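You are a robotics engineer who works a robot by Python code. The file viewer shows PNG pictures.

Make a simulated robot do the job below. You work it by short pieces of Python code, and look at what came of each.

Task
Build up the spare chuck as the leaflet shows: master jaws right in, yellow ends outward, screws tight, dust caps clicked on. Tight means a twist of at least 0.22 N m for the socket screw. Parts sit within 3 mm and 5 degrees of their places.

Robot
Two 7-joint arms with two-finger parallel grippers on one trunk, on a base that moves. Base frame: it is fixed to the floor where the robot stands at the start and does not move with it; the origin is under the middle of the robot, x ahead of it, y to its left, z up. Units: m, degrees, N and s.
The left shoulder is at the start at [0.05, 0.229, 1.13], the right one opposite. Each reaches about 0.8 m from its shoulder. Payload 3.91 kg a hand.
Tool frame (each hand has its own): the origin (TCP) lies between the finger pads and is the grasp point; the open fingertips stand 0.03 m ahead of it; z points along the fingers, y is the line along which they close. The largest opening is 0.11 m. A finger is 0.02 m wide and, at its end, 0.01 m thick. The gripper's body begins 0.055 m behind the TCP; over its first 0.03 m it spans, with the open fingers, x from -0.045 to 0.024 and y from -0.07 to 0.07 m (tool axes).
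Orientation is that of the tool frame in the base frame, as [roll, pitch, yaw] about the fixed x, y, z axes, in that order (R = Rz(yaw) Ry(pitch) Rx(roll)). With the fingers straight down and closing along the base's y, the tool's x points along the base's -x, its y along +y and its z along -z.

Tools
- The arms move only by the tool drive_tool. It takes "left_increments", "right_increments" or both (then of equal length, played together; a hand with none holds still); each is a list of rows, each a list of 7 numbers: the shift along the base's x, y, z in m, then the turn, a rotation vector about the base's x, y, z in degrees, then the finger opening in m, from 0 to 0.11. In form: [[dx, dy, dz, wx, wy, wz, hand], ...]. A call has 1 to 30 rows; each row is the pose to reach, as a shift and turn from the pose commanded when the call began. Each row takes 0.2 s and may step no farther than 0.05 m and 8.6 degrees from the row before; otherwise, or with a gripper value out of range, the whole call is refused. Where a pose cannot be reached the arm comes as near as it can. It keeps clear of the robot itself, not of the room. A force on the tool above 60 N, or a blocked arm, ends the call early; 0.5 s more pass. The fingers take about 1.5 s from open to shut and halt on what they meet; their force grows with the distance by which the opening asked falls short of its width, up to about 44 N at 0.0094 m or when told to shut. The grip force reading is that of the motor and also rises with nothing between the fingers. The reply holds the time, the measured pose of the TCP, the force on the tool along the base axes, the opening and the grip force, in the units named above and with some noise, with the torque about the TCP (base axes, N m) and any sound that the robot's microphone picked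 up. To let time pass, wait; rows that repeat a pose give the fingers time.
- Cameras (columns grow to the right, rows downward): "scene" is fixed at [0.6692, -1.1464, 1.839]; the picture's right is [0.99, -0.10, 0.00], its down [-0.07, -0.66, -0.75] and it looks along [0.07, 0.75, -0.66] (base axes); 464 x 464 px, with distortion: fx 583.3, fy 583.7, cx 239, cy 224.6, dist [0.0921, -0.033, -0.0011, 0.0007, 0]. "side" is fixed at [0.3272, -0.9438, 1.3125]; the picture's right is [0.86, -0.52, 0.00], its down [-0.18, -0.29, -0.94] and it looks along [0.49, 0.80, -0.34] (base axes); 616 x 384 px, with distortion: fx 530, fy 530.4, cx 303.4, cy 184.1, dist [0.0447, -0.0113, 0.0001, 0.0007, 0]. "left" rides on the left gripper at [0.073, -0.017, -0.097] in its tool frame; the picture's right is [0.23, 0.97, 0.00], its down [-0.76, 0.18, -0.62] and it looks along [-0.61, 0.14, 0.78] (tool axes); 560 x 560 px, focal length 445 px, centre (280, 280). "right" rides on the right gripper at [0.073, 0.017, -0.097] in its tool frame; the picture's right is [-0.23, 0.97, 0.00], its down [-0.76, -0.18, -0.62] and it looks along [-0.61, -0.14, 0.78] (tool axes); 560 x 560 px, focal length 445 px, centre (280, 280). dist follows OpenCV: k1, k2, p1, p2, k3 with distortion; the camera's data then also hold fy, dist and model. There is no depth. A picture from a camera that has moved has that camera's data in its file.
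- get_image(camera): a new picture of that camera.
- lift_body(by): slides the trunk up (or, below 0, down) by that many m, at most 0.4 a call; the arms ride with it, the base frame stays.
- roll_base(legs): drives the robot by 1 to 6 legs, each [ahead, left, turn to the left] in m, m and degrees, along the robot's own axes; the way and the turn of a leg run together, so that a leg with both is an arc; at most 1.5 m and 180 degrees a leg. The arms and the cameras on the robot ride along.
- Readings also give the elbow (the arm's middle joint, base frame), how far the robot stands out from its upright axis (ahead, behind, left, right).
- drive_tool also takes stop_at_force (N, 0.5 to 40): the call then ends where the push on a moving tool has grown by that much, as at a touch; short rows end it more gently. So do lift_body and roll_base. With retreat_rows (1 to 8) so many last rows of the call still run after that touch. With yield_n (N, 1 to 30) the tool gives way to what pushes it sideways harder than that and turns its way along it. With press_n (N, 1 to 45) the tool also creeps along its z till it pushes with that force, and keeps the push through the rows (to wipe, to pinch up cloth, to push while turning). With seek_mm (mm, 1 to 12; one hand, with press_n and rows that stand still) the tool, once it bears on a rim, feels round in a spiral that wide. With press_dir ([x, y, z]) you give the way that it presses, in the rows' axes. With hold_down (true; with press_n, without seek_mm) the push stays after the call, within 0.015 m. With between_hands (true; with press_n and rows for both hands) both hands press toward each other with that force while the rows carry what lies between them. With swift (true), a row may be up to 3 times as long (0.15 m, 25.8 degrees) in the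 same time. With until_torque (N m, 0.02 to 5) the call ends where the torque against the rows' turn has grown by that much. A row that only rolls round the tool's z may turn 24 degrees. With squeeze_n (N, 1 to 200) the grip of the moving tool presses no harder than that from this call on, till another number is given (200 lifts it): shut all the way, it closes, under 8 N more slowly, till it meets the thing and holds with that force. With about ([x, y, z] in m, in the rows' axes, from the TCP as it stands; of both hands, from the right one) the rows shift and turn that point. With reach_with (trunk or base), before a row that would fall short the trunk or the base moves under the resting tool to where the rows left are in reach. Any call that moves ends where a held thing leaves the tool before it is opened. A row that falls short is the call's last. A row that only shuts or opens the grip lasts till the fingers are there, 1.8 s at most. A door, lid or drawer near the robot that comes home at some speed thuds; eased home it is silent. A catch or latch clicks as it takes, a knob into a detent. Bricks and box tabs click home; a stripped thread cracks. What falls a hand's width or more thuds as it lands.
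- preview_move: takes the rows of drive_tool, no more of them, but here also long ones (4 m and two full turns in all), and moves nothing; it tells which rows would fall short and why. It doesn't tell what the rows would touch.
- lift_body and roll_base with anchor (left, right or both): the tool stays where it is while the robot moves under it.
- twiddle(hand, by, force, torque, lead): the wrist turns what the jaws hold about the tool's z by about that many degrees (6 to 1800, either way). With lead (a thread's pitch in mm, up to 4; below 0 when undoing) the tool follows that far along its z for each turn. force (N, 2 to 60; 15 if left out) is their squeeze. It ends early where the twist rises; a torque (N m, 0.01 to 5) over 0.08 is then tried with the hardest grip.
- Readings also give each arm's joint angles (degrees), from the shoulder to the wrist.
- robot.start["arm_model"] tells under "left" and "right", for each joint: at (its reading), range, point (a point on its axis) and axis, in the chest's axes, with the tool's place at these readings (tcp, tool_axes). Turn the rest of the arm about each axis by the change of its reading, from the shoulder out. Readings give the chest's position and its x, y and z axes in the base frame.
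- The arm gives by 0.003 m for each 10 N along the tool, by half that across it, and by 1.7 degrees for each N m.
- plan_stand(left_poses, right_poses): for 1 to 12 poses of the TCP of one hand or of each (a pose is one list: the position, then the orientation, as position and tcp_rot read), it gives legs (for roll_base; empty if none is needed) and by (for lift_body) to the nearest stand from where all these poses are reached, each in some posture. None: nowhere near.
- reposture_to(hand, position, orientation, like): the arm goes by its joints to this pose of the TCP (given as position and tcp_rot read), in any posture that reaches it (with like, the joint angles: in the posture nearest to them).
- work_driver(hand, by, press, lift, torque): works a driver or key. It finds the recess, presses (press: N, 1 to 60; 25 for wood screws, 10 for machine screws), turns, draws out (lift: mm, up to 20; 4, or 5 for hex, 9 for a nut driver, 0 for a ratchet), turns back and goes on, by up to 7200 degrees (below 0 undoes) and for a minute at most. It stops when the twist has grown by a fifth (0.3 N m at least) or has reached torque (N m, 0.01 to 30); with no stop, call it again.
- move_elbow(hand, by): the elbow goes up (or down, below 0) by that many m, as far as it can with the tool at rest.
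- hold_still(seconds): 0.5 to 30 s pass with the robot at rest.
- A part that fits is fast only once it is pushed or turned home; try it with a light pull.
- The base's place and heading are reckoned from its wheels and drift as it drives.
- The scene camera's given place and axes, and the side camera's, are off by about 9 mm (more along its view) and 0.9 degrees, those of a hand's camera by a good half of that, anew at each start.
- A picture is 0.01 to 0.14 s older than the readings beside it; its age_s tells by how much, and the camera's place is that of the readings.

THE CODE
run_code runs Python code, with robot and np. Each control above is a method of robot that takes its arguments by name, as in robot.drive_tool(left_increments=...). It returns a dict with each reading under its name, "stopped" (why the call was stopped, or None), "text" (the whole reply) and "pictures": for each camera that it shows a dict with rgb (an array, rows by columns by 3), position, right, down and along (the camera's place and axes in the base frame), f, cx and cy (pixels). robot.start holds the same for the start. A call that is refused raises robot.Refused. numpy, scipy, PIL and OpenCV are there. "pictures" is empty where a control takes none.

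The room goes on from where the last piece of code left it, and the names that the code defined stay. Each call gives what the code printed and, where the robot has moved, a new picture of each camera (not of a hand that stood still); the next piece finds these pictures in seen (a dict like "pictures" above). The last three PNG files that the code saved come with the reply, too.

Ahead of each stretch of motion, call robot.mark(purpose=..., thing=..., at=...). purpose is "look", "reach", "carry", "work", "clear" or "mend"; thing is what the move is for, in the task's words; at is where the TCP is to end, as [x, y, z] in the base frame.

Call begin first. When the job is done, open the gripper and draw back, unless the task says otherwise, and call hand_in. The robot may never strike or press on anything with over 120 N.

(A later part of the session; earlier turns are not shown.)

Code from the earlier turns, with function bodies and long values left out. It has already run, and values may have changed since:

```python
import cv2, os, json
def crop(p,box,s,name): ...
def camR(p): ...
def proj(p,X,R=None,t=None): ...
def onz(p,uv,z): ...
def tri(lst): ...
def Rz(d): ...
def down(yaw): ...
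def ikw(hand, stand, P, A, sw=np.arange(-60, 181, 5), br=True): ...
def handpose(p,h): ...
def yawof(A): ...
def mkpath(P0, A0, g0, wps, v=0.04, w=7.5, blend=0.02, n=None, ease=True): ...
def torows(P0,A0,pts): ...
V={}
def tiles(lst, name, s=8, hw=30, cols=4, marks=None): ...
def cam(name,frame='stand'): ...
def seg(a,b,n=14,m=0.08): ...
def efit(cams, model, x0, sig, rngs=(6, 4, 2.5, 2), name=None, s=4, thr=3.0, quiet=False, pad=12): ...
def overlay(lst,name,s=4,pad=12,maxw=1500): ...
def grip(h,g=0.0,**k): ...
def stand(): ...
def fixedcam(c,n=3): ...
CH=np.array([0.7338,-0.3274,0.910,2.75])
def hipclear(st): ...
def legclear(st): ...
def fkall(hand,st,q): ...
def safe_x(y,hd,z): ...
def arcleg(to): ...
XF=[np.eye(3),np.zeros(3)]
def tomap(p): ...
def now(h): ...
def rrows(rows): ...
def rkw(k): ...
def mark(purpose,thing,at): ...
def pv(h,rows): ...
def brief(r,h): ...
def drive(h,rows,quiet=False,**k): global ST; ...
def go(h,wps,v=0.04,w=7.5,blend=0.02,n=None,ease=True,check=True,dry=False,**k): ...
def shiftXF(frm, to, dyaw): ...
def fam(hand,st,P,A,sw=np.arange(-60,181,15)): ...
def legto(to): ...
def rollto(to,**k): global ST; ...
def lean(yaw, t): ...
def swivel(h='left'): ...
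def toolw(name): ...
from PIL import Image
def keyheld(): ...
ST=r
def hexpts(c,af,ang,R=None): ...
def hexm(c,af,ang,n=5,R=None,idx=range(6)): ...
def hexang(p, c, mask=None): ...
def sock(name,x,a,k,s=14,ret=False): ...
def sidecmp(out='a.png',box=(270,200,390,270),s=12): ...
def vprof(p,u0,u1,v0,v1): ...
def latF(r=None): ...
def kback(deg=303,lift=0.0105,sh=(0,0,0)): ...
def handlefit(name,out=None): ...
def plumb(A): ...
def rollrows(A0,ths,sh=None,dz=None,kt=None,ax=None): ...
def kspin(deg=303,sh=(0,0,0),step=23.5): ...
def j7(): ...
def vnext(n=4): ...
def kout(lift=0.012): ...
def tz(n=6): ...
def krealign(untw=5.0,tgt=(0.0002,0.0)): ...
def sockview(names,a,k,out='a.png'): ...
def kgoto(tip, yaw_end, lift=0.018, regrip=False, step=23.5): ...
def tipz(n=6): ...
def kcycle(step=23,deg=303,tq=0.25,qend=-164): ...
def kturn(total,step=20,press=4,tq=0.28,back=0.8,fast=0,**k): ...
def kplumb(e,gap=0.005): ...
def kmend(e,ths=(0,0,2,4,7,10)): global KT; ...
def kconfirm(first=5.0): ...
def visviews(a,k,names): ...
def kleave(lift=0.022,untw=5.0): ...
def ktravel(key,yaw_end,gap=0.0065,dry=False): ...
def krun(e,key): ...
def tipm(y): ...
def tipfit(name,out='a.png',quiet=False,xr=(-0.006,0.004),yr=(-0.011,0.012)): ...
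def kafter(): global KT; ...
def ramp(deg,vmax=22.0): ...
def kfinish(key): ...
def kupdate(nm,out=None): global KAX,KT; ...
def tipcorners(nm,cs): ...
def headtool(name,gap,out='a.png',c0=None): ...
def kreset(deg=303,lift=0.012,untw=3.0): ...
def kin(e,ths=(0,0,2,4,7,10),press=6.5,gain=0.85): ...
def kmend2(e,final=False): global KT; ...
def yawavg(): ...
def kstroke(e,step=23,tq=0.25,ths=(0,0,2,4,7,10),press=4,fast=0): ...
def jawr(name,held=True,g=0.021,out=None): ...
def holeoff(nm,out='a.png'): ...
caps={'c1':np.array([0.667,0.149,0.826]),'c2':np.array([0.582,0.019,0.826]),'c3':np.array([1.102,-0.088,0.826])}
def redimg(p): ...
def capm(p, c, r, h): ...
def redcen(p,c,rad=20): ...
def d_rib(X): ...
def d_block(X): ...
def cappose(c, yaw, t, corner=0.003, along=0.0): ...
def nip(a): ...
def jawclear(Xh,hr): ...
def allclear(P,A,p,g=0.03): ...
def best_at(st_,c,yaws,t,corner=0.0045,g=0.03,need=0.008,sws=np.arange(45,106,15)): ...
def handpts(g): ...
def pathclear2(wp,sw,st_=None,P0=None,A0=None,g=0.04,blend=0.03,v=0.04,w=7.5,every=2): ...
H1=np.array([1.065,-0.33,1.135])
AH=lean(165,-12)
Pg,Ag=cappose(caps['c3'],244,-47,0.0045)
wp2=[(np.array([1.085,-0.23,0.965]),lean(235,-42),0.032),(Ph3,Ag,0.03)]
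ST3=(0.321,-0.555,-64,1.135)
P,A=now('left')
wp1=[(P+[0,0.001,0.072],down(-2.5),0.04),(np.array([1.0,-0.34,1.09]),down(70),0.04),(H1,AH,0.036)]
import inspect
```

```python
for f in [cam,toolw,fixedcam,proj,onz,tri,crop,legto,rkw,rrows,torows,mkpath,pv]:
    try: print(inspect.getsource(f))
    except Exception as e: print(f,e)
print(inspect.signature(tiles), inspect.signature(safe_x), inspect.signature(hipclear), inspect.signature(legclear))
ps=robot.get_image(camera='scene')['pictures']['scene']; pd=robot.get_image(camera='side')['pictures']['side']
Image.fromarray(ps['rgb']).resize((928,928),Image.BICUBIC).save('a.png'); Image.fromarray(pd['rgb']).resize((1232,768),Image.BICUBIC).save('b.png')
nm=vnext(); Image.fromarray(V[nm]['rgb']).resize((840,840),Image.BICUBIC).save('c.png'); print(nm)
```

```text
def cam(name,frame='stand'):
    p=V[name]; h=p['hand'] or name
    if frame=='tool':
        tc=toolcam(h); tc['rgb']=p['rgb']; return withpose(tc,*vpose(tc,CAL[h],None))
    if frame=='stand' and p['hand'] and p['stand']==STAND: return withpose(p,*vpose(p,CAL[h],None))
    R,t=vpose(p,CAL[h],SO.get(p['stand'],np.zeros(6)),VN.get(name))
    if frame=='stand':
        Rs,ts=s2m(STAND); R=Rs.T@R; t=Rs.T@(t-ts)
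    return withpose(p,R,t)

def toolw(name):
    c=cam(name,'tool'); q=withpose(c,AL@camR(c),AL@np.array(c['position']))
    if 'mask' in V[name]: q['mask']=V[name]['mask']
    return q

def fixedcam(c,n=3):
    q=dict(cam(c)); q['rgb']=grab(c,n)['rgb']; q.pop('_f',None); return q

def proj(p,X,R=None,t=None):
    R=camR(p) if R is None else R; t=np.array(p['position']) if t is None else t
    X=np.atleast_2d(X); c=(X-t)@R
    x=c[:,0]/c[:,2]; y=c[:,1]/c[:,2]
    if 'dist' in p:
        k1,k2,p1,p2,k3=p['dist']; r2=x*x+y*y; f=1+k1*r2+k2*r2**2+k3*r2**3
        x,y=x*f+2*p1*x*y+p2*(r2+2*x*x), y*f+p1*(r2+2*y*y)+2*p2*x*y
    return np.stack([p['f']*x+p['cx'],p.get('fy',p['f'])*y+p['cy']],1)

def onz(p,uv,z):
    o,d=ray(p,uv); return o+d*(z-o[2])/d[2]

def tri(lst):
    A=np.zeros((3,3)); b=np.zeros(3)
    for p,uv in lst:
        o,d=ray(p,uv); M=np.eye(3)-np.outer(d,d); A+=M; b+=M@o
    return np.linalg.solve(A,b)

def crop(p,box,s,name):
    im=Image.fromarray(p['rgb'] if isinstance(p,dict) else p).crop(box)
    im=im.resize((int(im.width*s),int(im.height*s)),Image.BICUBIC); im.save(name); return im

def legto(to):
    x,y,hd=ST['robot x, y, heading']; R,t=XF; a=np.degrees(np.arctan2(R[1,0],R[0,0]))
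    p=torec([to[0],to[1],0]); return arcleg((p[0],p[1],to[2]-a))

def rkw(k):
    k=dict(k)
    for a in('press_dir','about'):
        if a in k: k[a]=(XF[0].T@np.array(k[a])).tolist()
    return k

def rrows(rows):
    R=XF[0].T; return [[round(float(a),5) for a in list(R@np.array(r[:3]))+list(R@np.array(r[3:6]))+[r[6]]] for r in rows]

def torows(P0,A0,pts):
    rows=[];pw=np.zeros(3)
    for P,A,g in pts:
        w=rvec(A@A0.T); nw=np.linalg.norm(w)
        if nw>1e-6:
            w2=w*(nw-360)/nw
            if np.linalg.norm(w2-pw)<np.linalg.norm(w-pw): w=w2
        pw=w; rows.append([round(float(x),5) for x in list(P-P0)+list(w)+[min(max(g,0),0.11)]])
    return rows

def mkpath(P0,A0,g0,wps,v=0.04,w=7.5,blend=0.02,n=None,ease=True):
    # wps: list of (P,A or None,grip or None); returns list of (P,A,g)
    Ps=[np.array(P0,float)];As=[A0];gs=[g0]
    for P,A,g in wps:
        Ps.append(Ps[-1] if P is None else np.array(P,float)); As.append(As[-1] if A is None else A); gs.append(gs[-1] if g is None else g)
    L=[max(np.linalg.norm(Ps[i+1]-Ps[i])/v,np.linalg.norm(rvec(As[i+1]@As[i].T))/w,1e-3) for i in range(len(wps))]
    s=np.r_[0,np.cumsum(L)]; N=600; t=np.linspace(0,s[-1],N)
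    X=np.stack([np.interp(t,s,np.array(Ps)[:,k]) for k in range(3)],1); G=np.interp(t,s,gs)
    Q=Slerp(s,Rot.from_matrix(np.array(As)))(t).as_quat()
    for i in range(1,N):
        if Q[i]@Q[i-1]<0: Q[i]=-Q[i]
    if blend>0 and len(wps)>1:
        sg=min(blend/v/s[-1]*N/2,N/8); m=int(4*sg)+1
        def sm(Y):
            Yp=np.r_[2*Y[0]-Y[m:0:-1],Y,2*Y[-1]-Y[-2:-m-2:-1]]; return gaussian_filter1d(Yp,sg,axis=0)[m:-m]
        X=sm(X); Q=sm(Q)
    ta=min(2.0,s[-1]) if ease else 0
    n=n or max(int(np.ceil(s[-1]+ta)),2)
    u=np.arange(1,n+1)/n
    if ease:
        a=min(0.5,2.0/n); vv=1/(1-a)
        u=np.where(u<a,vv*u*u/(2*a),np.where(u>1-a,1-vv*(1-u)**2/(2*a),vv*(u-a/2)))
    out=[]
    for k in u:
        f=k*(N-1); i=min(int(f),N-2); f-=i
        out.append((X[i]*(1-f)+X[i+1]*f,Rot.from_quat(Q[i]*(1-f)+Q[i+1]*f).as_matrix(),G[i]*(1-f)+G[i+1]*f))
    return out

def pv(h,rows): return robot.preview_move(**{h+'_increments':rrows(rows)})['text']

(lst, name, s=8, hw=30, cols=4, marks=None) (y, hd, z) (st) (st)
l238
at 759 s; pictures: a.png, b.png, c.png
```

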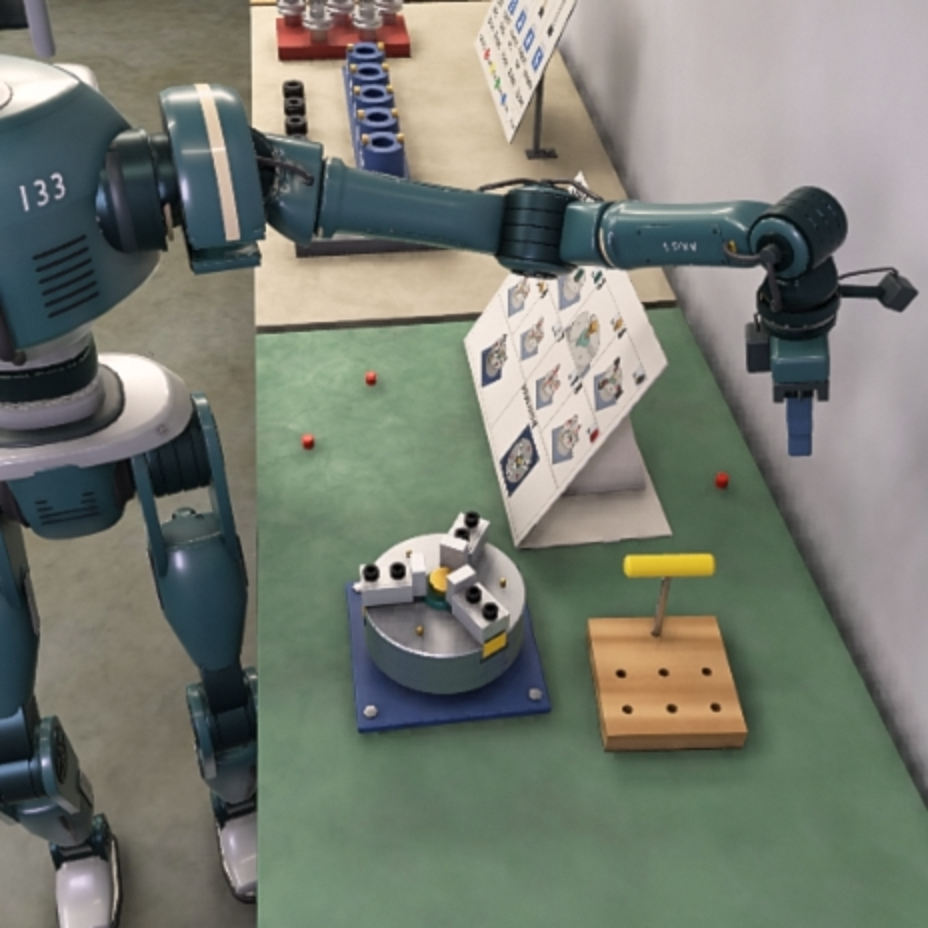

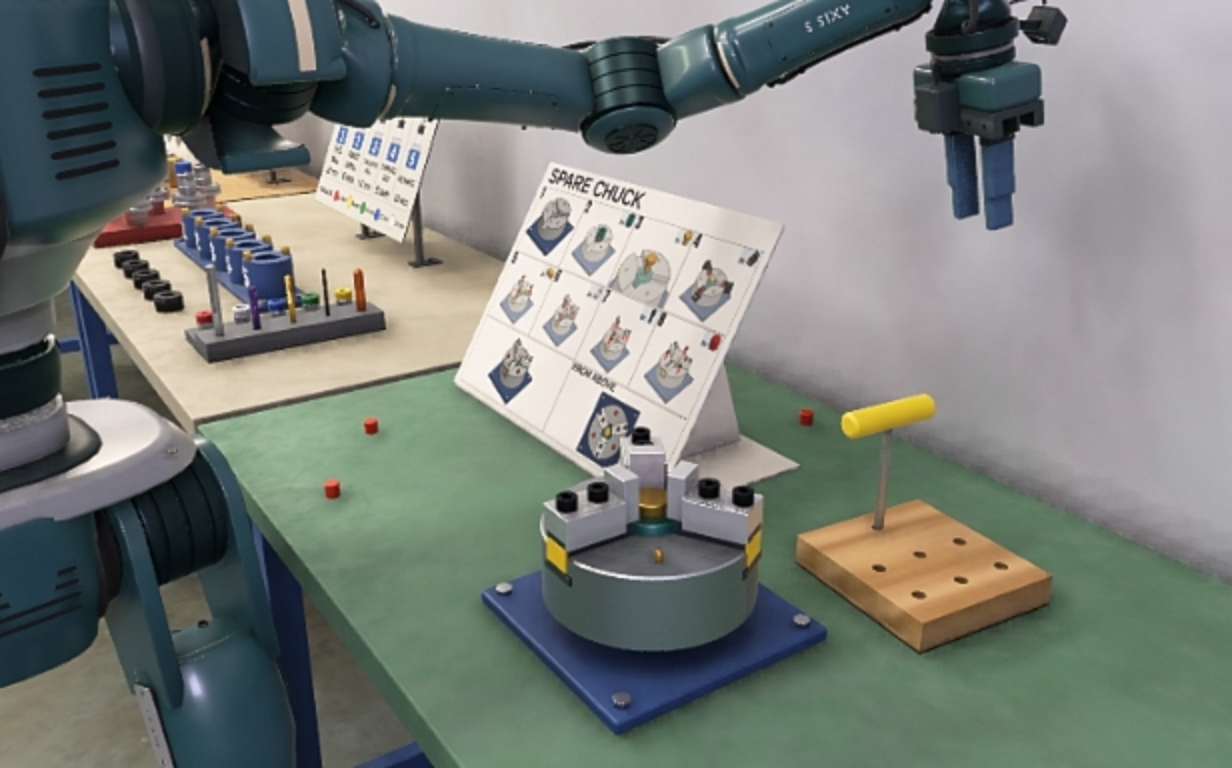

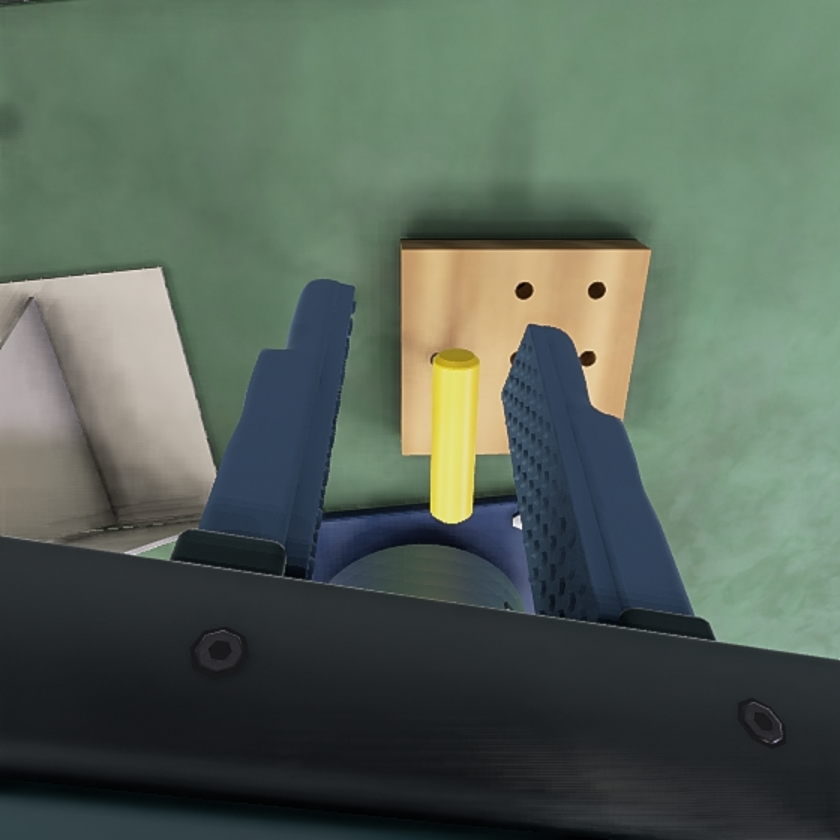

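```python
P0,A0=now('left'); print(P0,ST3)
s0=np.array(stand()); s1=np.r_[ST3[:3],s0[3]]
for f in (0,0.33,0.66,1):
    st=s0*(1-f)+s1*f; print('stand',st.round(3),'hip',np.round(hipclear(st),3),'leg',np.round(legclear(st),3))
    for k in ikw('left',st,P0,A0,[40,60,80,100,115,128,140],br=False):
        if k[1][5]>0 and k[5]>0: print('  sw',k[0],k[1].round(0).astype(int).tolist(),'E',k[2].round(3),'m %.0f'%k[5],'clr',allclear(*fkall('left',st,k[1]),g=0.036).round(3)[[0,2,5]])
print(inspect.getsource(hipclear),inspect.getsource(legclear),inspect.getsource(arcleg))
print([ (j['range']) for j in robot.start['arm_model']['left']['joints']] if 'joints' in robot.start['arm_model']['left'] else robot.start['arm_model']['left'].keys())
```

```text
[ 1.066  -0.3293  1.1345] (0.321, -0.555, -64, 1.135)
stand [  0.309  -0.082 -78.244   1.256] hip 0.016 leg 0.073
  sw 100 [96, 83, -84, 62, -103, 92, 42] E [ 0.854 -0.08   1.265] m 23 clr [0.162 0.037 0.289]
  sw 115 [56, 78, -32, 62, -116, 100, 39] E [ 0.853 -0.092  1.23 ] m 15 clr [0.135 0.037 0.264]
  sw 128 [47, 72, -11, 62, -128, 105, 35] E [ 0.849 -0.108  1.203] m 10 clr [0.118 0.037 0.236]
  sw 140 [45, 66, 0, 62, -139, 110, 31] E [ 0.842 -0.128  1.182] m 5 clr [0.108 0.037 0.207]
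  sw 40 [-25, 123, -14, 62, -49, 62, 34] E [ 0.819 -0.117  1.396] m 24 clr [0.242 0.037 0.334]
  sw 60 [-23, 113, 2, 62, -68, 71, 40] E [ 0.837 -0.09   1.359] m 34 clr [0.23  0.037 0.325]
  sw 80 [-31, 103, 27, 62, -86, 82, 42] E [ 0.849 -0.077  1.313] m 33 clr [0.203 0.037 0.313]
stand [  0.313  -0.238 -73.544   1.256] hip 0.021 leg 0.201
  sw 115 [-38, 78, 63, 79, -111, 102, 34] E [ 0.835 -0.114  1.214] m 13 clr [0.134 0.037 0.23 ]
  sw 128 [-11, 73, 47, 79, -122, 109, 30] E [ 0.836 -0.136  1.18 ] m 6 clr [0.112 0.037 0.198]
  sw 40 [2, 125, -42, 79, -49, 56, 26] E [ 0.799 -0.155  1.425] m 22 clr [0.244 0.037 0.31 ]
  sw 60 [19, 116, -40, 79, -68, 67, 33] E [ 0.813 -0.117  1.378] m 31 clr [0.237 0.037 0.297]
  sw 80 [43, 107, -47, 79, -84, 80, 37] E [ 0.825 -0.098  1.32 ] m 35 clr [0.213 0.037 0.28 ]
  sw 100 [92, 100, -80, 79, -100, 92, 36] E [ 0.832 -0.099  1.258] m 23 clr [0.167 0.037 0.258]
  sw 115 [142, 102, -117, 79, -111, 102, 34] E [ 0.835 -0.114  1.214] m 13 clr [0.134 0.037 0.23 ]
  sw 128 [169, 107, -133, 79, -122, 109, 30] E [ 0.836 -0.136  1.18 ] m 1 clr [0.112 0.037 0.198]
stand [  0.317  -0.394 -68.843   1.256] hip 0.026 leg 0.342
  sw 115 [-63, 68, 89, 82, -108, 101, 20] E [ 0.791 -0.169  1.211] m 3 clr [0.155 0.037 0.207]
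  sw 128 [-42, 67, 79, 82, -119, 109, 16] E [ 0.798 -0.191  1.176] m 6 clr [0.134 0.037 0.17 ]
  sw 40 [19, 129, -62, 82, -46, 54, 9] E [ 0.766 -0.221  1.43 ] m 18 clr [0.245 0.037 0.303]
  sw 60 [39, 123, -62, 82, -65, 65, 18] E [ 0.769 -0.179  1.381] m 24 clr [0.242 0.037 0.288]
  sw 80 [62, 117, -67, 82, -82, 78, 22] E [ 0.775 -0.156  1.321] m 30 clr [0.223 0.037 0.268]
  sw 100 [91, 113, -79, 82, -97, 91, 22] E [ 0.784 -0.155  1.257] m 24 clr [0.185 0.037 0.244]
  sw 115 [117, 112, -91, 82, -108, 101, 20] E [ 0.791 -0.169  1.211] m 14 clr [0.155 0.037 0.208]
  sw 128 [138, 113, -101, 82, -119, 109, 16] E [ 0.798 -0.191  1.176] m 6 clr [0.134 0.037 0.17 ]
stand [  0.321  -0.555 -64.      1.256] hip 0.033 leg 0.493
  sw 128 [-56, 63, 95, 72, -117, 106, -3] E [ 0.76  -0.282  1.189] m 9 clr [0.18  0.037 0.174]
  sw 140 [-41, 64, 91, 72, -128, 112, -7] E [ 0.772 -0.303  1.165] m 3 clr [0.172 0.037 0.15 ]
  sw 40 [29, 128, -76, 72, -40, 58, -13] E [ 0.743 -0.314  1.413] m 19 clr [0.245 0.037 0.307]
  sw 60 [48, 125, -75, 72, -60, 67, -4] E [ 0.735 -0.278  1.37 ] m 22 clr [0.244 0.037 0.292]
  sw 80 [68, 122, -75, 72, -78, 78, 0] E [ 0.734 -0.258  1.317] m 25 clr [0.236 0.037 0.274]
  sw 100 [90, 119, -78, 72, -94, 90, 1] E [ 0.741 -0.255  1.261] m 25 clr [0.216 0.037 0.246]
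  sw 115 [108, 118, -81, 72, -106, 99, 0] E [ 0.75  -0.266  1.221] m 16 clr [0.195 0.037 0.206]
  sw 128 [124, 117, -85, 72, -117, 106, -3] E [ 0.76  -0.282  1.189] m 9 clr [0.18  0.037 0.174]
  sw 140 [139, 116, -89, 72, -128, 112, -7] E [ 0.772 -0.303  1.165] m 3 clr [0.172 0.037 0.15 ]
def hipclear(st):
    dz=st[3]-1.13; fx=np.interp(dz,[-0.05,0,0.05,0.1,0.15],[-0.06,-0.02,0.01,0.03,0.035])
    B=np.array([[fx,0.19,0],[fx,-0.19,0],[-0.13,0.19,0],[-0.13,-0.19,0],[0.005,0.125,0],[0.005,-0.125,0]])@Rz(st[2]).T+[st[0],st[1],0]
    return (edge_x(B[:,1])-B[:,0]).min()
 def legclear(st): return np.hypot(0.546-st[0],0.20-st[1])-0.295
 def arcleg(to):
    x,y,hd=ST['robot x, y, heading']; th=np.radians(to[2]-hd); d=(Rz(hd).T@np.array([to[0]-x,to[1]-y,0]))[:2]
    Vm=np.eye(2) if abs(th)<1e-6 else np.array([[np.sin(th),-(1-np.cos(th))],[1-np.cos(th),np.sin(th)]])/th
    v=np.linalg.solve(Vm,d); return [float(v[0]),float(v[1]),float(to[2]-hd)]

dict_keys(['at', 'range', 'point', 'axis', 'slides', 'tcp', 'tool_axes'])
at 759 s; pictures: none, as the robot has not moved
```

```python
Pg,Ag=cappose(caps['c3'],244,-47,0.0045); print(Pg)
mark('reach','dust cap',Pg)
r=robot.move_elbow(hand='left',by=0.055); ST=r; brief(r,'left'); print(r['left_elbow'] if 'left_elbow' in r else [k for k in r], swivel(), stand())
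```

```text
[ 1.0989 -0.1051  0.8511]
760.3 left pos [ 1.0644 -0.3287  1.1355] F [ 0.2 -0.2  0.2] T [-0.04  0.03  0.  ] grip 0.036 0.1 q [74, 82, -58, 63, -108, 94, 41]
[0.8469, -0.0615, 1.2552] 106 (np.float64(0.30971272033836733), np.float64(-0.08177778107206869), np.float64(-78.2444745863644), np.float64(1.2606999999999997))
at 760 s; pictures: scene, side
```

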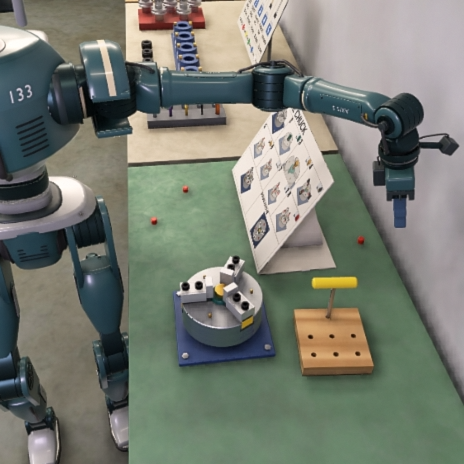

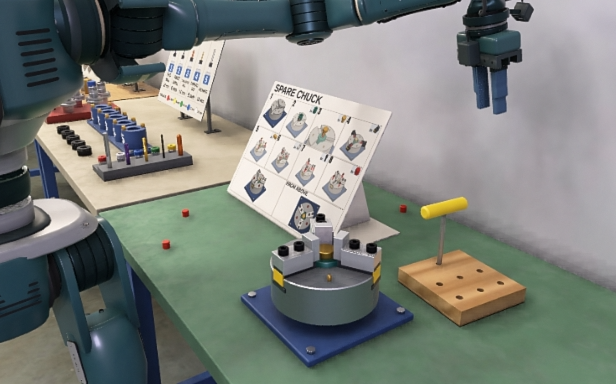

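```python
print(ST['text']); print(now('right')[0])
```

```text
time: 760.3
left_position: [1.0706, -0.3005, 1.1355]
left_tcp_rot: [179.7, -11.9, -12.7]
left_wrist_force: [0.2, -0.2, 0.2]
left_wrist_torque: [-0.04, 0.03, 0.0]
left_grip_width: 0.036
left_gripper_force: 0.1
left_joint angles: [73.9, 82.0, -57.6, 63.1, -107.5, 94.5, 41.2]
left_elbow: [0.8469, -0.0615, 1.2552]
right_position: [0.0506, -0.4996, 1.2059]
right_tcp_rot: [-179.9, 0.0, -45.4]
right_wrist_force: [-0.6, -0.6, 1.2]
right_wrist_torque: [-0.01, -0.03, 0.0]
right_grip_width: 0.0408
right_gripper_force: 0.1
right_joint angles: [118.8, 79.3, -93.8, 120.1, -72.3, 108.2, 13.2]
right_elbow: [-0.1781, -0.332, 1.295]
trunk travel left (down, up): [-0.479, 0.024]
robot x, y, heading: [0.3007, -0.0888, -75.9]
stands out: [0.451, 0.295, 0.765, 0.593]
chest position: [0.3058, -0.0869, 1.2607]
chest axes: [[0.2465, -0.9691, 0.0], [0.9691, 0.2465, 0.0001], [-0.0001, -0.0001, 1.0]]
[ 0.0367 -0.4832  1.208 ]
at 760 s; pictures: none, as the robot has not moved
```

```python
p=tomap(robot.get_image(camera='right')['pictures']['right']); im=p['rgb'].copy()
for X in [(0.321,-0.555,0),(0.155,-1.01,0),(0.321,-0.85,0),(0.0,-0.555,0)]:
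    c=(np.array(X)-p['position'])@camR(p)
    if c[2]>0:
        u=proj(p,np.array(X,float))[0]; print(X,u); cv2.circle(im,tuple(u.astype(int).tolist()),4,(255,0,255),1)
print(p['position'],p['along'])
Image.fromarray(im).resize((840,840),Image.BICUBIC).save('a.png')
```

```text
(0.321, -0.555, 0) [ 181.401  -151.3018]
(0.155, -1.01, 0) [ 374.2298 -414.8445]
(0.321, -0.85, 0) [ 242.6529 -355.1416]
(0.0, -0.555, 0) [310.8808 -58.8172]
[ 0.0725 -0.5488  1.3049] [-0.2996  0.5468 -0.7818]
at 760 s; pictures: a.png
```

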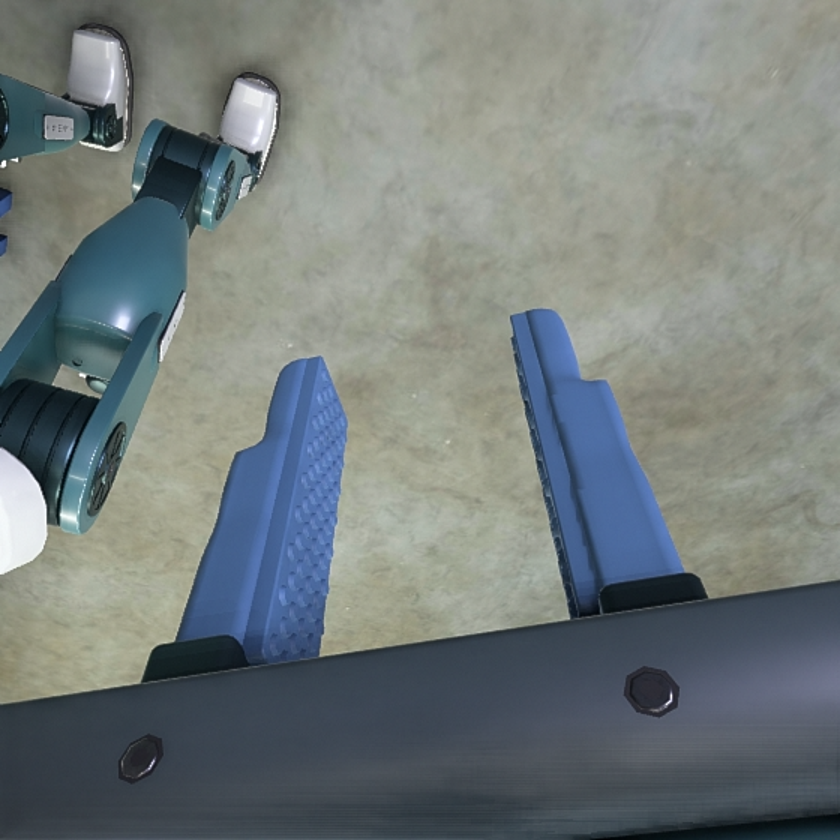

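```python
r=rollto(ST3[:3],anchor='left'); print(r['stopped'], r['left_elbow'], swivel())
```

```text
leg [ 0.453 -0.137 14.416]
770.3 left pos [ 1.0661 -0.3351  1.1359] F [ 0.5 -0.2 -0.6] T [0.04 0.03 0.  ] grip 0.036 0.0 q [76, 122, -76, 74, -84, 82, 2]
stand [  0.3249  -0.556  -64.0926   1.2581]
None [0.7361, -0.2404, 1.2974] 88
at 770 s; pictures: scene, right, left, side
```

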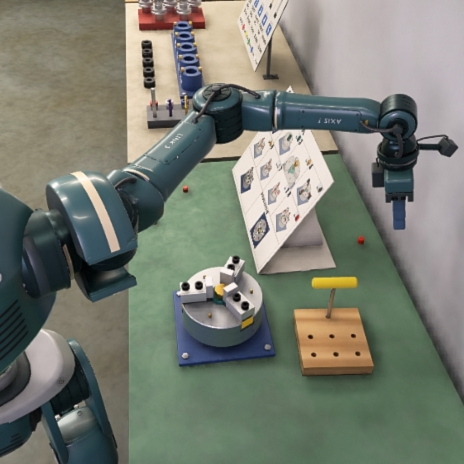

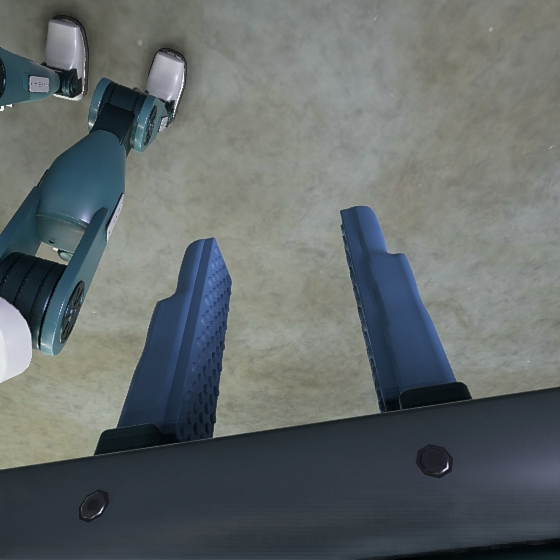

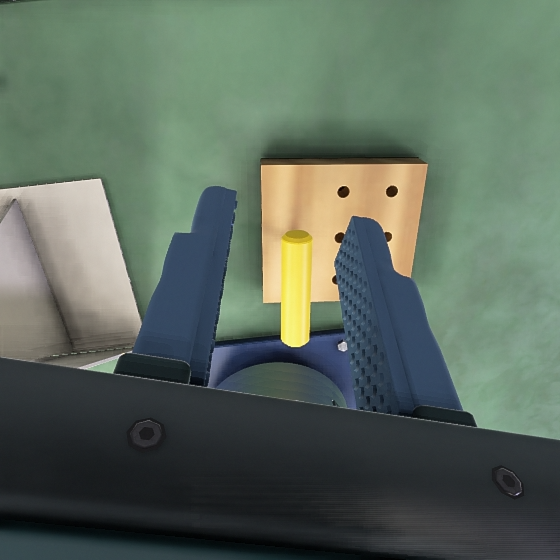

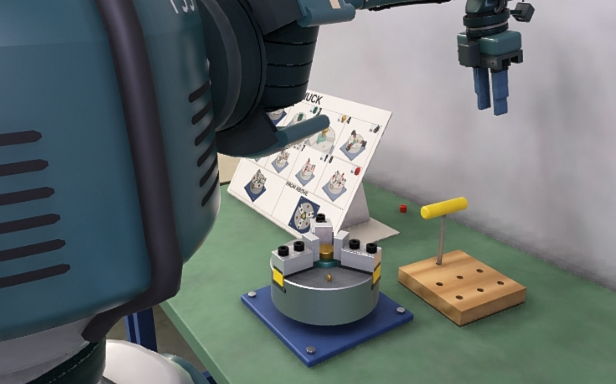

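```python
nm=vnext(); print(nm)
def blockfit(nm,x0,out=None,g=0.036):
    p=cam(nm)
    def model(x,i):
        R=Rz(x[2]); c=np.array([x[0],x[1],0.8463]); a,b=x[3],x[4]
        C=[c+R@np.array(v) for v in([a,b,0],[a,-b,0],[-a,-b,0],[-a,b,0])]
        return [seg(C[0],C[1],14),seg(C[0],C[3],14),seg(C[1],C[2],14),seg(C[2],C[3],14)]
    return model
for n_ in ('l238',nm):
    p=cam(n_)
    pts={'l238':[(267.5,165.5),(433,166.5),(268,302.5),(349.5,193.5),(398,193.5),(108,178.5)],nm:[(261,164.5),(427.5,164.5),(262.5,302.5),(343.5,191.5),(392,191.5),(102,179)]}[n_]
    print(n_,[onz(p,uv,z).round(4).tolist() for uv,z in zip(pts,[0.8463]*5+[0.821])])
```

```text
l239
l238 [[1.0332, -0.328, 0.8463], [1.0256, -0.4769, 0.8463], [0.8933, -0.3219, 0.8463], [1.0043, -0.402, 0.8463], [1.0021, -0.4472, 0.8463], [1.0221, -0.1783, 0.821]]
l239 [[1.0347, -0.3289, 0.8463], [1.0271, -0.4786, 0.8463], [0.8941, -0.3221, 0.8463], [1.0063, -0.4031, 0.8463], [1.0039, -0.4481, 0.8463], [1.0232, -0.1792, 0.821]]
at 770 s; pictures: none, as the robot has not moved
```

```python
shiftXF((1.0015,-0.401),(1.0,-0.40),0)
st=np.array(stand()); q=ST['left_joint angles']; st2=st.copy(); st2[3]=1.135
print(st,hipclear(st),hipclear(st2))
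P1,A1,p1=fkall('left',st2,q); print(P1,allclear(P1,A1,p1,0.036).round(3))
Ph3=Pg+[0,0,0.028]-0.012*Ag[:,2]
wp2=[((1.085,-0.23,0.965),lean(235,-42),0.032),(Ph3,Ag,0.03),(Pg,Ag,0.03)]
P0,A0=now('left')
pathclear2(wp2,[60,88,110],st2,P0+[0,0,st2[3]-st[3]],A0,0.036)
```

```text
[  0.3234  -0.555  -64.0926   1.2581] 0.03092127075416684 0.05044395633941212
[ 1.0631 -0.3335  1.0115] [0.133 0.105 0.041 0.042 0.201 0.144 0.134 0.239]
0 [ 1.065 -0.332  1.011]  | sw60 min 0.040(2) [49, 126, -75, 75, -61, 65, -1] | sw88 min 0.040(2) [77, 122, -77, 75, -85, 82, 4] | sw110 min 0.040(2) [102, 120, -81, 75, -102, 95, 3]
2 [ 1.068 -0.314  1.003]  | sw60 min 0.049(2) [51, 128, -78, 79, -70, 59, 14] | sw88 min 0.049(2) [80, 125, -80, 79, -92, 77, 17] | sw110 min 0.049(2) [105, 123, -83, 79, -109, 91, 15]
4 [ 1.072 -0.294  0.994]  | sw60 min 0.060(2) [53, 129, -81, 83, -81, 56, 34] | sw88 min 0.060(2) [83, 126, -83, 83, -102, 74, 33] | sw110 min 0.060(2) [107, 125, -86, 83, -118, 88, 28]
6 [ 1.076 -0.274  0.985]  | sw60 min 0.051(3) [55, 128, -84, 84, -94, 55, 54] | sw88 min 0.051(3) [86, 127, -87, 84, -112, 73, 49] | sw110 min 0.051(3) [110, 126, -90, 84, -127, 86, 42]
8 [ 1.08  -0.254  0.976]  | sw60 min 0.051(3) [57, 127, -86, 84, -105, 57, 73] | sw88 min 0.051(3) [88, 126, -91, 84, -122, 75, 65] | sw110 min 0.051(3) [113, 127, -94, 84, -137, 86, 55]
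10 [ 1.084 -0.234  0.966]  | sw60 min 0.055(2) [59, 123, -89, 82, -113, 62, 90] | sw88 min 0.055(2) [92, 124, -95, 82, -131, 77, 79] | sw110 min 0.044(5) [116, 126, -98, 82, -146, 87, 68]
12 [ 1.089 -0.179  0.931]  | sw60 min 0.043(2) [69, 120, -101, 72, -119, 59, 93] | sw88 min 0.043(2) [99, 124, -104, 72, -137, 72, 82] | sw110 min 0.030(5) [121, 126, -103, 72, -152, 80, 71]
14 [ 1.095 -0.118  0.886]  | sw60 min 0.031(2) [86, 115, -118, 55, -122, 53, 91] | sw88 min 0.031(2) [110, 121, -114, 55, -141, 63, 81] | sw110 min 0.018(5) [-53, 55, 71, 55, -157, 68, 71]
16 [ 1.099 -0.105  0.851]  | sw60 min 0.026(2) [99, 113, -132, 46, -122, 49, 89] | sw88 min 0.026(2) [119, 119, -123, 46, -143, 57, 80] | sw110 min 0.007(5) [-47, 57, 65, 46, -158, 62, 71]
at 770 s; pictures: none, as the robot has not moved
```

```python
r=robot.lift_body(by=round(1.135-stand()[3],3)); ST=r; brief(r,'left'); print(stand(),swivel())
Pm=np.array([1.092,-0.16,0.918]); Am=lean(240,-45)
r=go('left',[((1.085,-0.23,0.965),lean(235,-42),0.032),(Pm,Am,0.03)],blend=0.03)
print(stand(),swivel(),allclear(*fkall('left',stand(),ST['left_joint angles']),g=0.03).round(3))
```

```text
772.3 left pos [ 1.0649 -0.3344  1.0132] F [ 0.1 -0.4 -0.6] T [-0.03  0.01 -0.02] grip 0.036 0.0 q [77, 122, -77, 74, -84, 82, 2]
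(np.float64(0.3236690307960077), np.float64(-0.5560141459128047), np.float64(-64.0925877641085), np.float64(1.1366999999999998)) 88
775.8 left pos [ 1.0917 -0.1608  0.918 ] F [-0.  -0.5  0.1] T [0.03 0.04 0.  ] grip 0.0302 0.0 q [76, 119, -106, 67, -122, 58, 92]
  cam-tcp [ 1.0923 -0.1612  0.9176] yaw -120.39 z-axis [ 0.3556  0.6119 -0.7065]
(np.float64(0.3236690307960077), np.float64(-0.5560141459128047), np.float64(-64.0925877641085), np.float64(1.1361999999999999)) 62 [0.061 0.067 0.039 0.066 0.081 0.139 0.121 0.213]
at 776 s; pictures: scene, right, left, side
```

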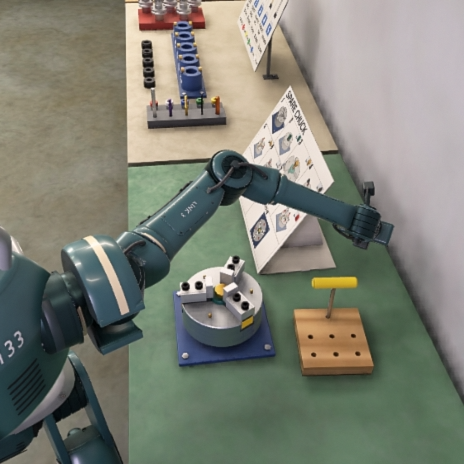

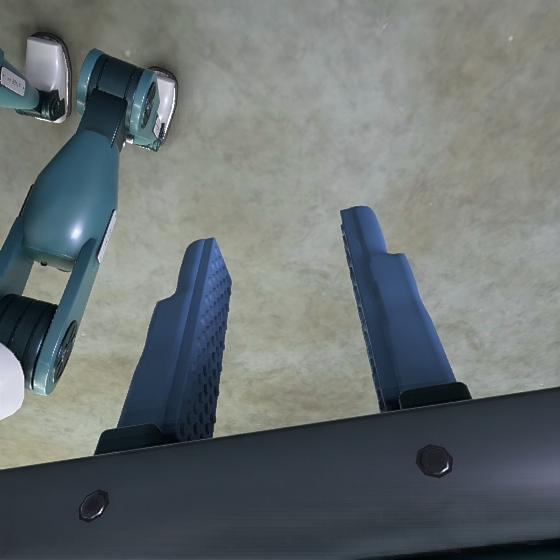

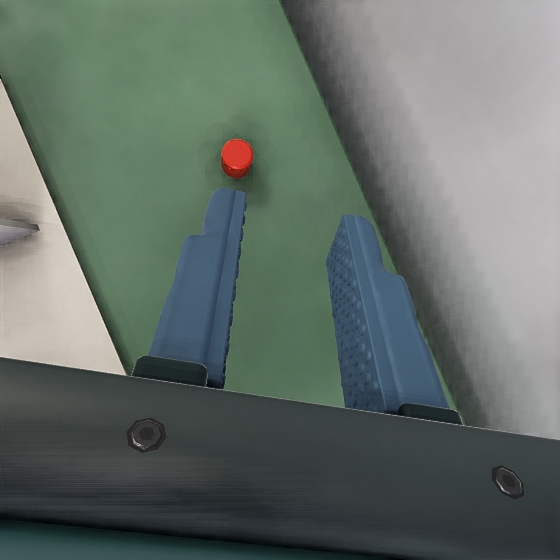

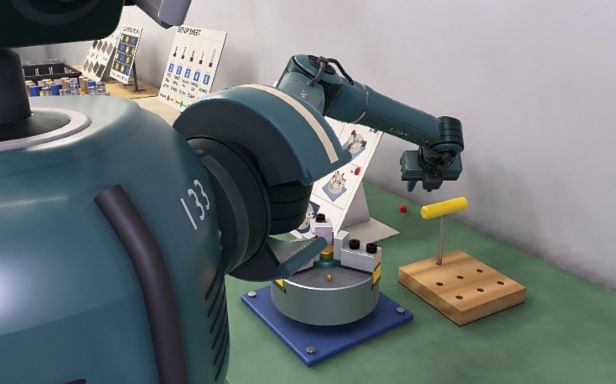

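```python
nm=vnext(6); p=cam(nm); print(nm)
c0=redcen(p,caps['c3']+[0,0,0.008],40); print(c0)
pr=redimg(p)
x=efit([pr],lambda x,i:capm(p,[x[0],x[1],0.8195],x[2],x[3]),[c0[0],c0[1],0.0071,0.014],[.003,.003,.0005,.002],rngs=(6,4,2.5,2))
overlay([(p,capm(p,[x[0],x[1],0.8195],x[2],x[3]))],'a.png',s=12,pad=14)
uv=proj(p,c0)[0].astype(int); crop(p,(uv[0]-35,uv[1]-35,uv[0]+35,uv[1]+35),12,'b.png')
# wall and bench edge
for uv in[(281,2),(326,110),(372,225)]: print(onz(p,uv,0.8195))
```

```text
l240
[ 1.1079 -0.0926  0.8275]
efit [1.10809, -0.09253, 0.00781, 0.01484] sd [0.00014, 0.00021, 0.00012, 0.00083] n 30 med 0.20 in1 1.00
[ 1.1612 -0.0164  0.8195]
[ 1.1633 -0.0792  0.8195]
[ 1.1644 -0.1447  0.8195]
at 776 s; pictures: a.png, b.png
```

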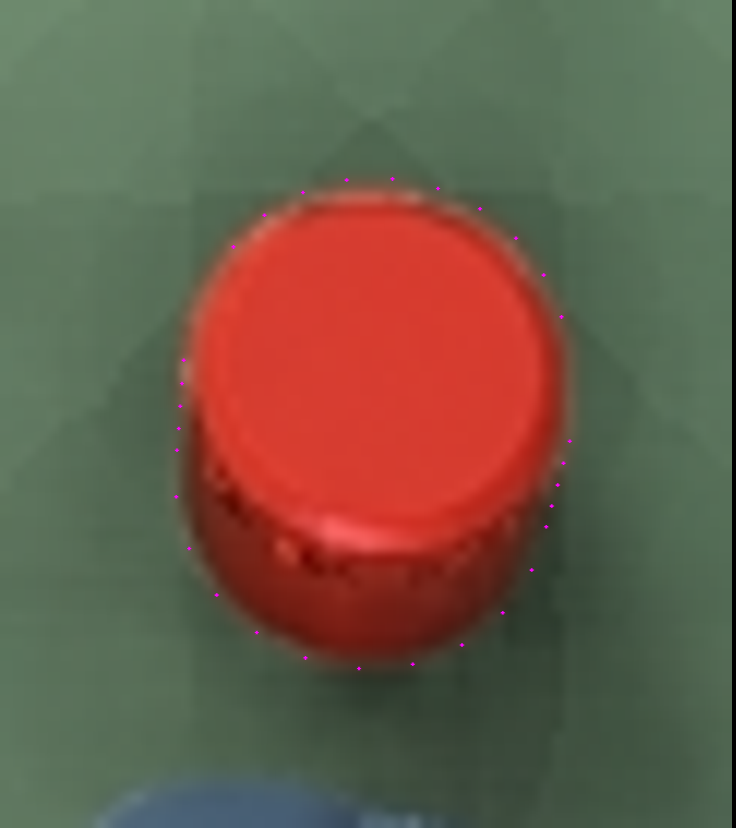

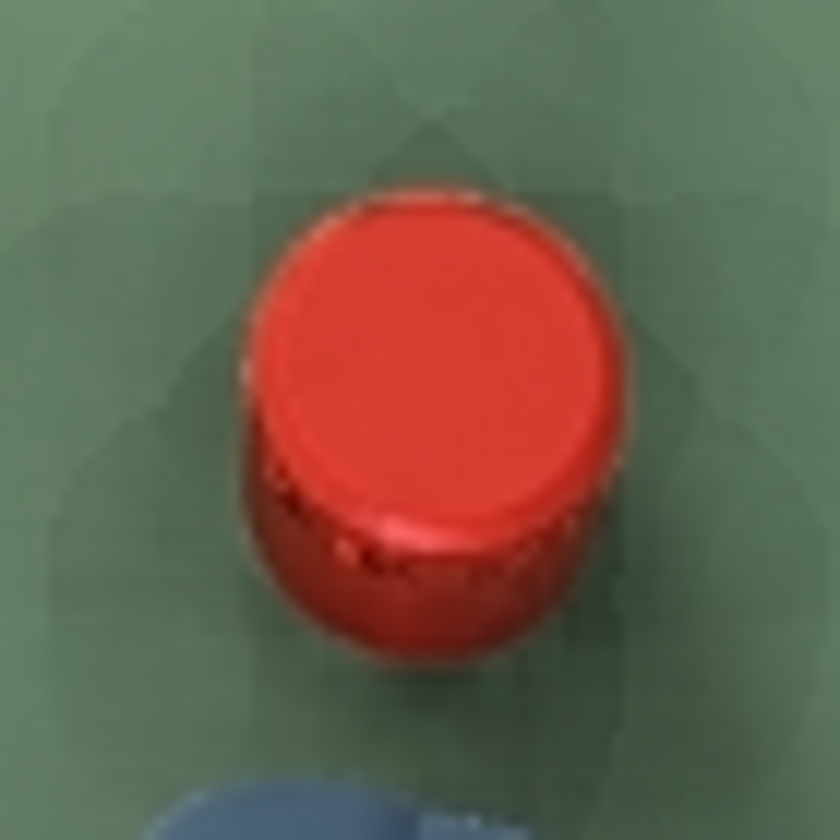

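```python
caps['c3']=np.array([1.1081,-0.0925,0.8195])
Pg,Ag=cappose(caps['c3'],244,-47,0.0045); Ph3=Pg+[0,0,0.024]-0.010*Ag[:,2]
mark('reach','dust cap',Pg)
r=go('left',[(Ph3,Ag,0.03),(Pg+[0,0,0.0015],Ag,0.03)],v=0.018,blend=0.012)
print(Pg,stand(),swivel(),allclear(*fkall('left',stand(),ST['left_joint angles']),g=0.03).round(3))
nm=vnext(6); p=cam(nm); print(nm); Image.fromarray(p['rgb']).crop((180,120,420,360)).resize((960,960),Image.BICUBIC).save('a.png')
```

```text
777.7 left pos [ 1.102  -0.1074  0.8519] F [ 0.1  0.9 -0.3] T [0.01 0.01 0.03] grip 0.0302 0.1 q [89, 109, -135, 45, -112, 44, 92]
  cam-tcp [ 1.1013 -0.1074  0.8529] yaw -115.41 z-axis [ 0.3235  0.6561 -0.6818]
[ 1.1015 -0.1061  0.8511] (np.float64(0.3236690307960077), np.float64(-0.5560141459128047), np.float64(-64.0925877641085), np.float64(1.1361999999999999)) 46 [0.036 0.069 0.024 0.069 0.044 0.097 0.116 0.208]
l241
at 778 s; pictures: scene, left, side, a.png
```

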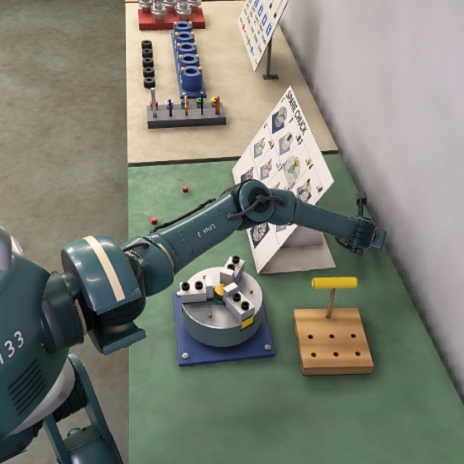

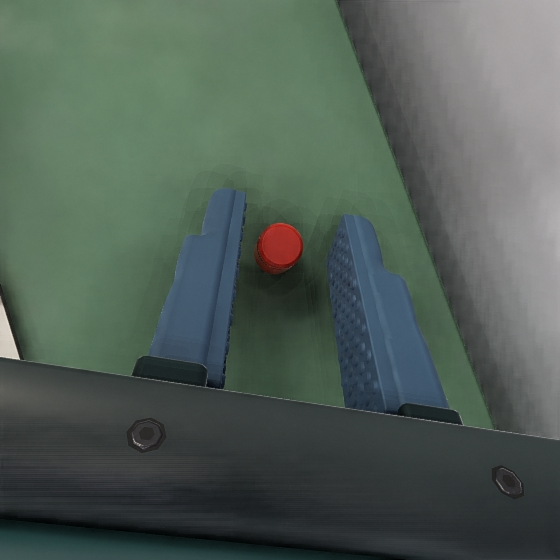

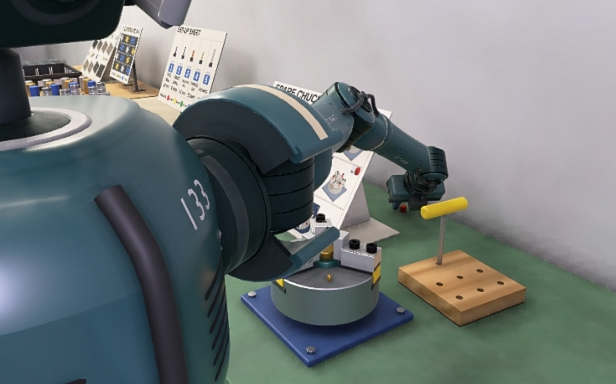

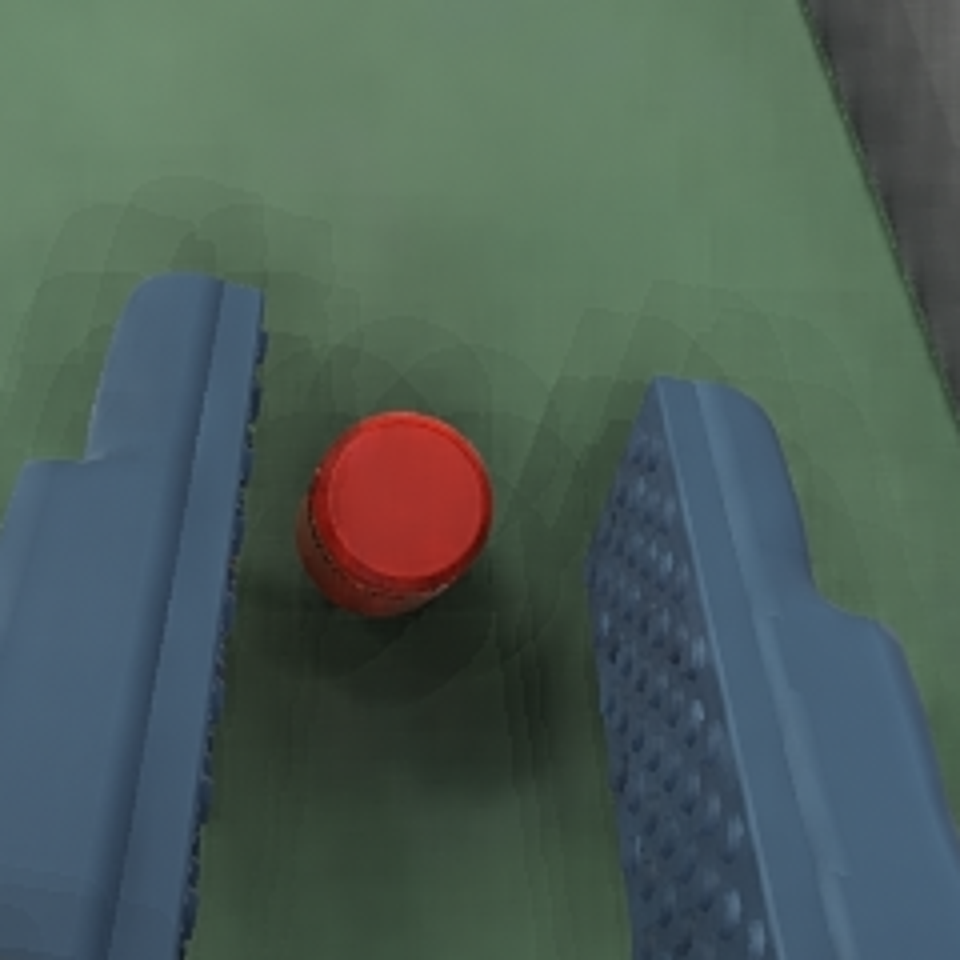

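```python
def capfit(nm,c0,r=0.0077,h=0.0145,sig=(.003,.003,.0004,.001),out='a.png',rngs=(6,4,2.5,2)):
    p=cam(nm); pr=redimg(p)
    x=efit([pr],lambda x,i:capm(p,[x[0],x[1],c0[2]],x[2],x[3]),[c0[0],c0[1],r,h],sig,rngs=rngs)
    if out: overlay([(p,capm(p,[x[0],x[1],c0[2]],x[2],x[3]))],out,s=10,pad=14)
    return x
x=capfit(nm,caps['c3'])
P,A=handpose(V[nm],'left'); print(P)
c=np.array([x[0],x[1],0.8195]); yw=yawof(A)
k=A@np.array([-0.0095,0,0.0296])+P
print('corner',k,'cap rel. corner (along,lateral,z)',(Rz(244).T@(c-k))*1000,'cap in tool',A.T@(c-P)*1000, 'cap axis in tool',A.T@[0,0,1])
# two-view check of the height
pa,pb=cam('l240'),cam(nm)
xx=efit([redimg(pa),redimg(pb)],lambda x,i:capm([pa,pb][i],x[:3],x[3],x[4]),[x[0],x[1],0.8195,0.0077,0.0145],[.002,.002,.003,.0004,.001],rngs=(4,2.5,2))
```

```text
efit [1.10713, -0.09274, 0.00783, 0.01442] sd [0.00014, 0.00011, 9e-05, 0.0007] n 30 med 0.23 in1 0.93
[ 1.1013 -0.1074  0.8529]
corner [ 1.1081 -0.0938  0.8258] cap rel. corner (along,lateral,z) [-0.5266 -1.3244 -6.2774] cap in tool [-13.7233  -1.3691  34.2611] cap axis in tool [ 0.7315  0.0073 -0.6818]
efit [1.10807, -0.09225, 0.81895, 0.00797, 0.01433] sd [0.00018, 0.00018, 0.00075, 8e-05, 0.00063] n 53 med 0.35 in1 0.85
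at 778 s; pictures: a.png
```

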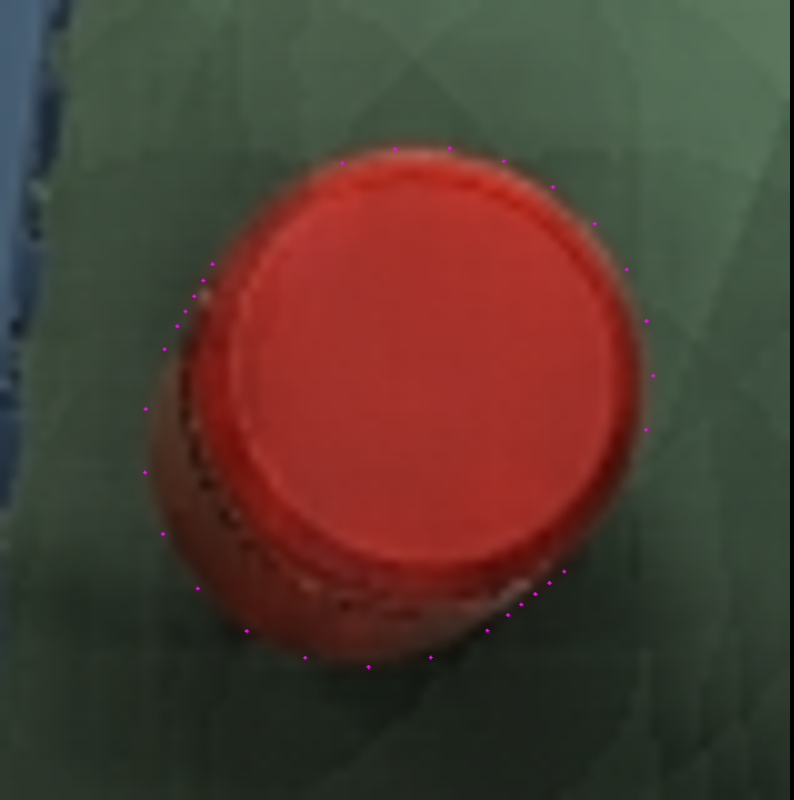

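```python
d=Rz(244)@np.array([-0.0003,-0.001,0])+[0,0,-0.0017]
rows=[list(d*0.5)+[0,0,0,0.026],list(d)+[0,0,0,0.022],list(d)+[0,0,0,0.0]]
r=drive('left',rows,squeeze_n=25)
nm=vnext(6); p=cam(nm); print(nm); P,A=handpose(V[nm],'left'); print(P,A@np.array([-0.0095,0,0.0296])+P)
Image.fromarray(p['rgb']).crop((220,170,360,310)).resize((840,840),Image.BICUBIC).save('a.png')
```

```text
779.3 left pos [ 1.101  -0.1046  0.851 ] F [ 0.8 -0.5  0.1] T [ 0.01  0.01 -0.01] grip 0.0141 23.2 q [89, 109, -136, 45, -112, 44, 93]
l242
[ 1.0998 -0.1047  0.8504] [ 1.1066 -0.0911  0.8233]
at 779 s; pictures: scene, left, side, a.png
```

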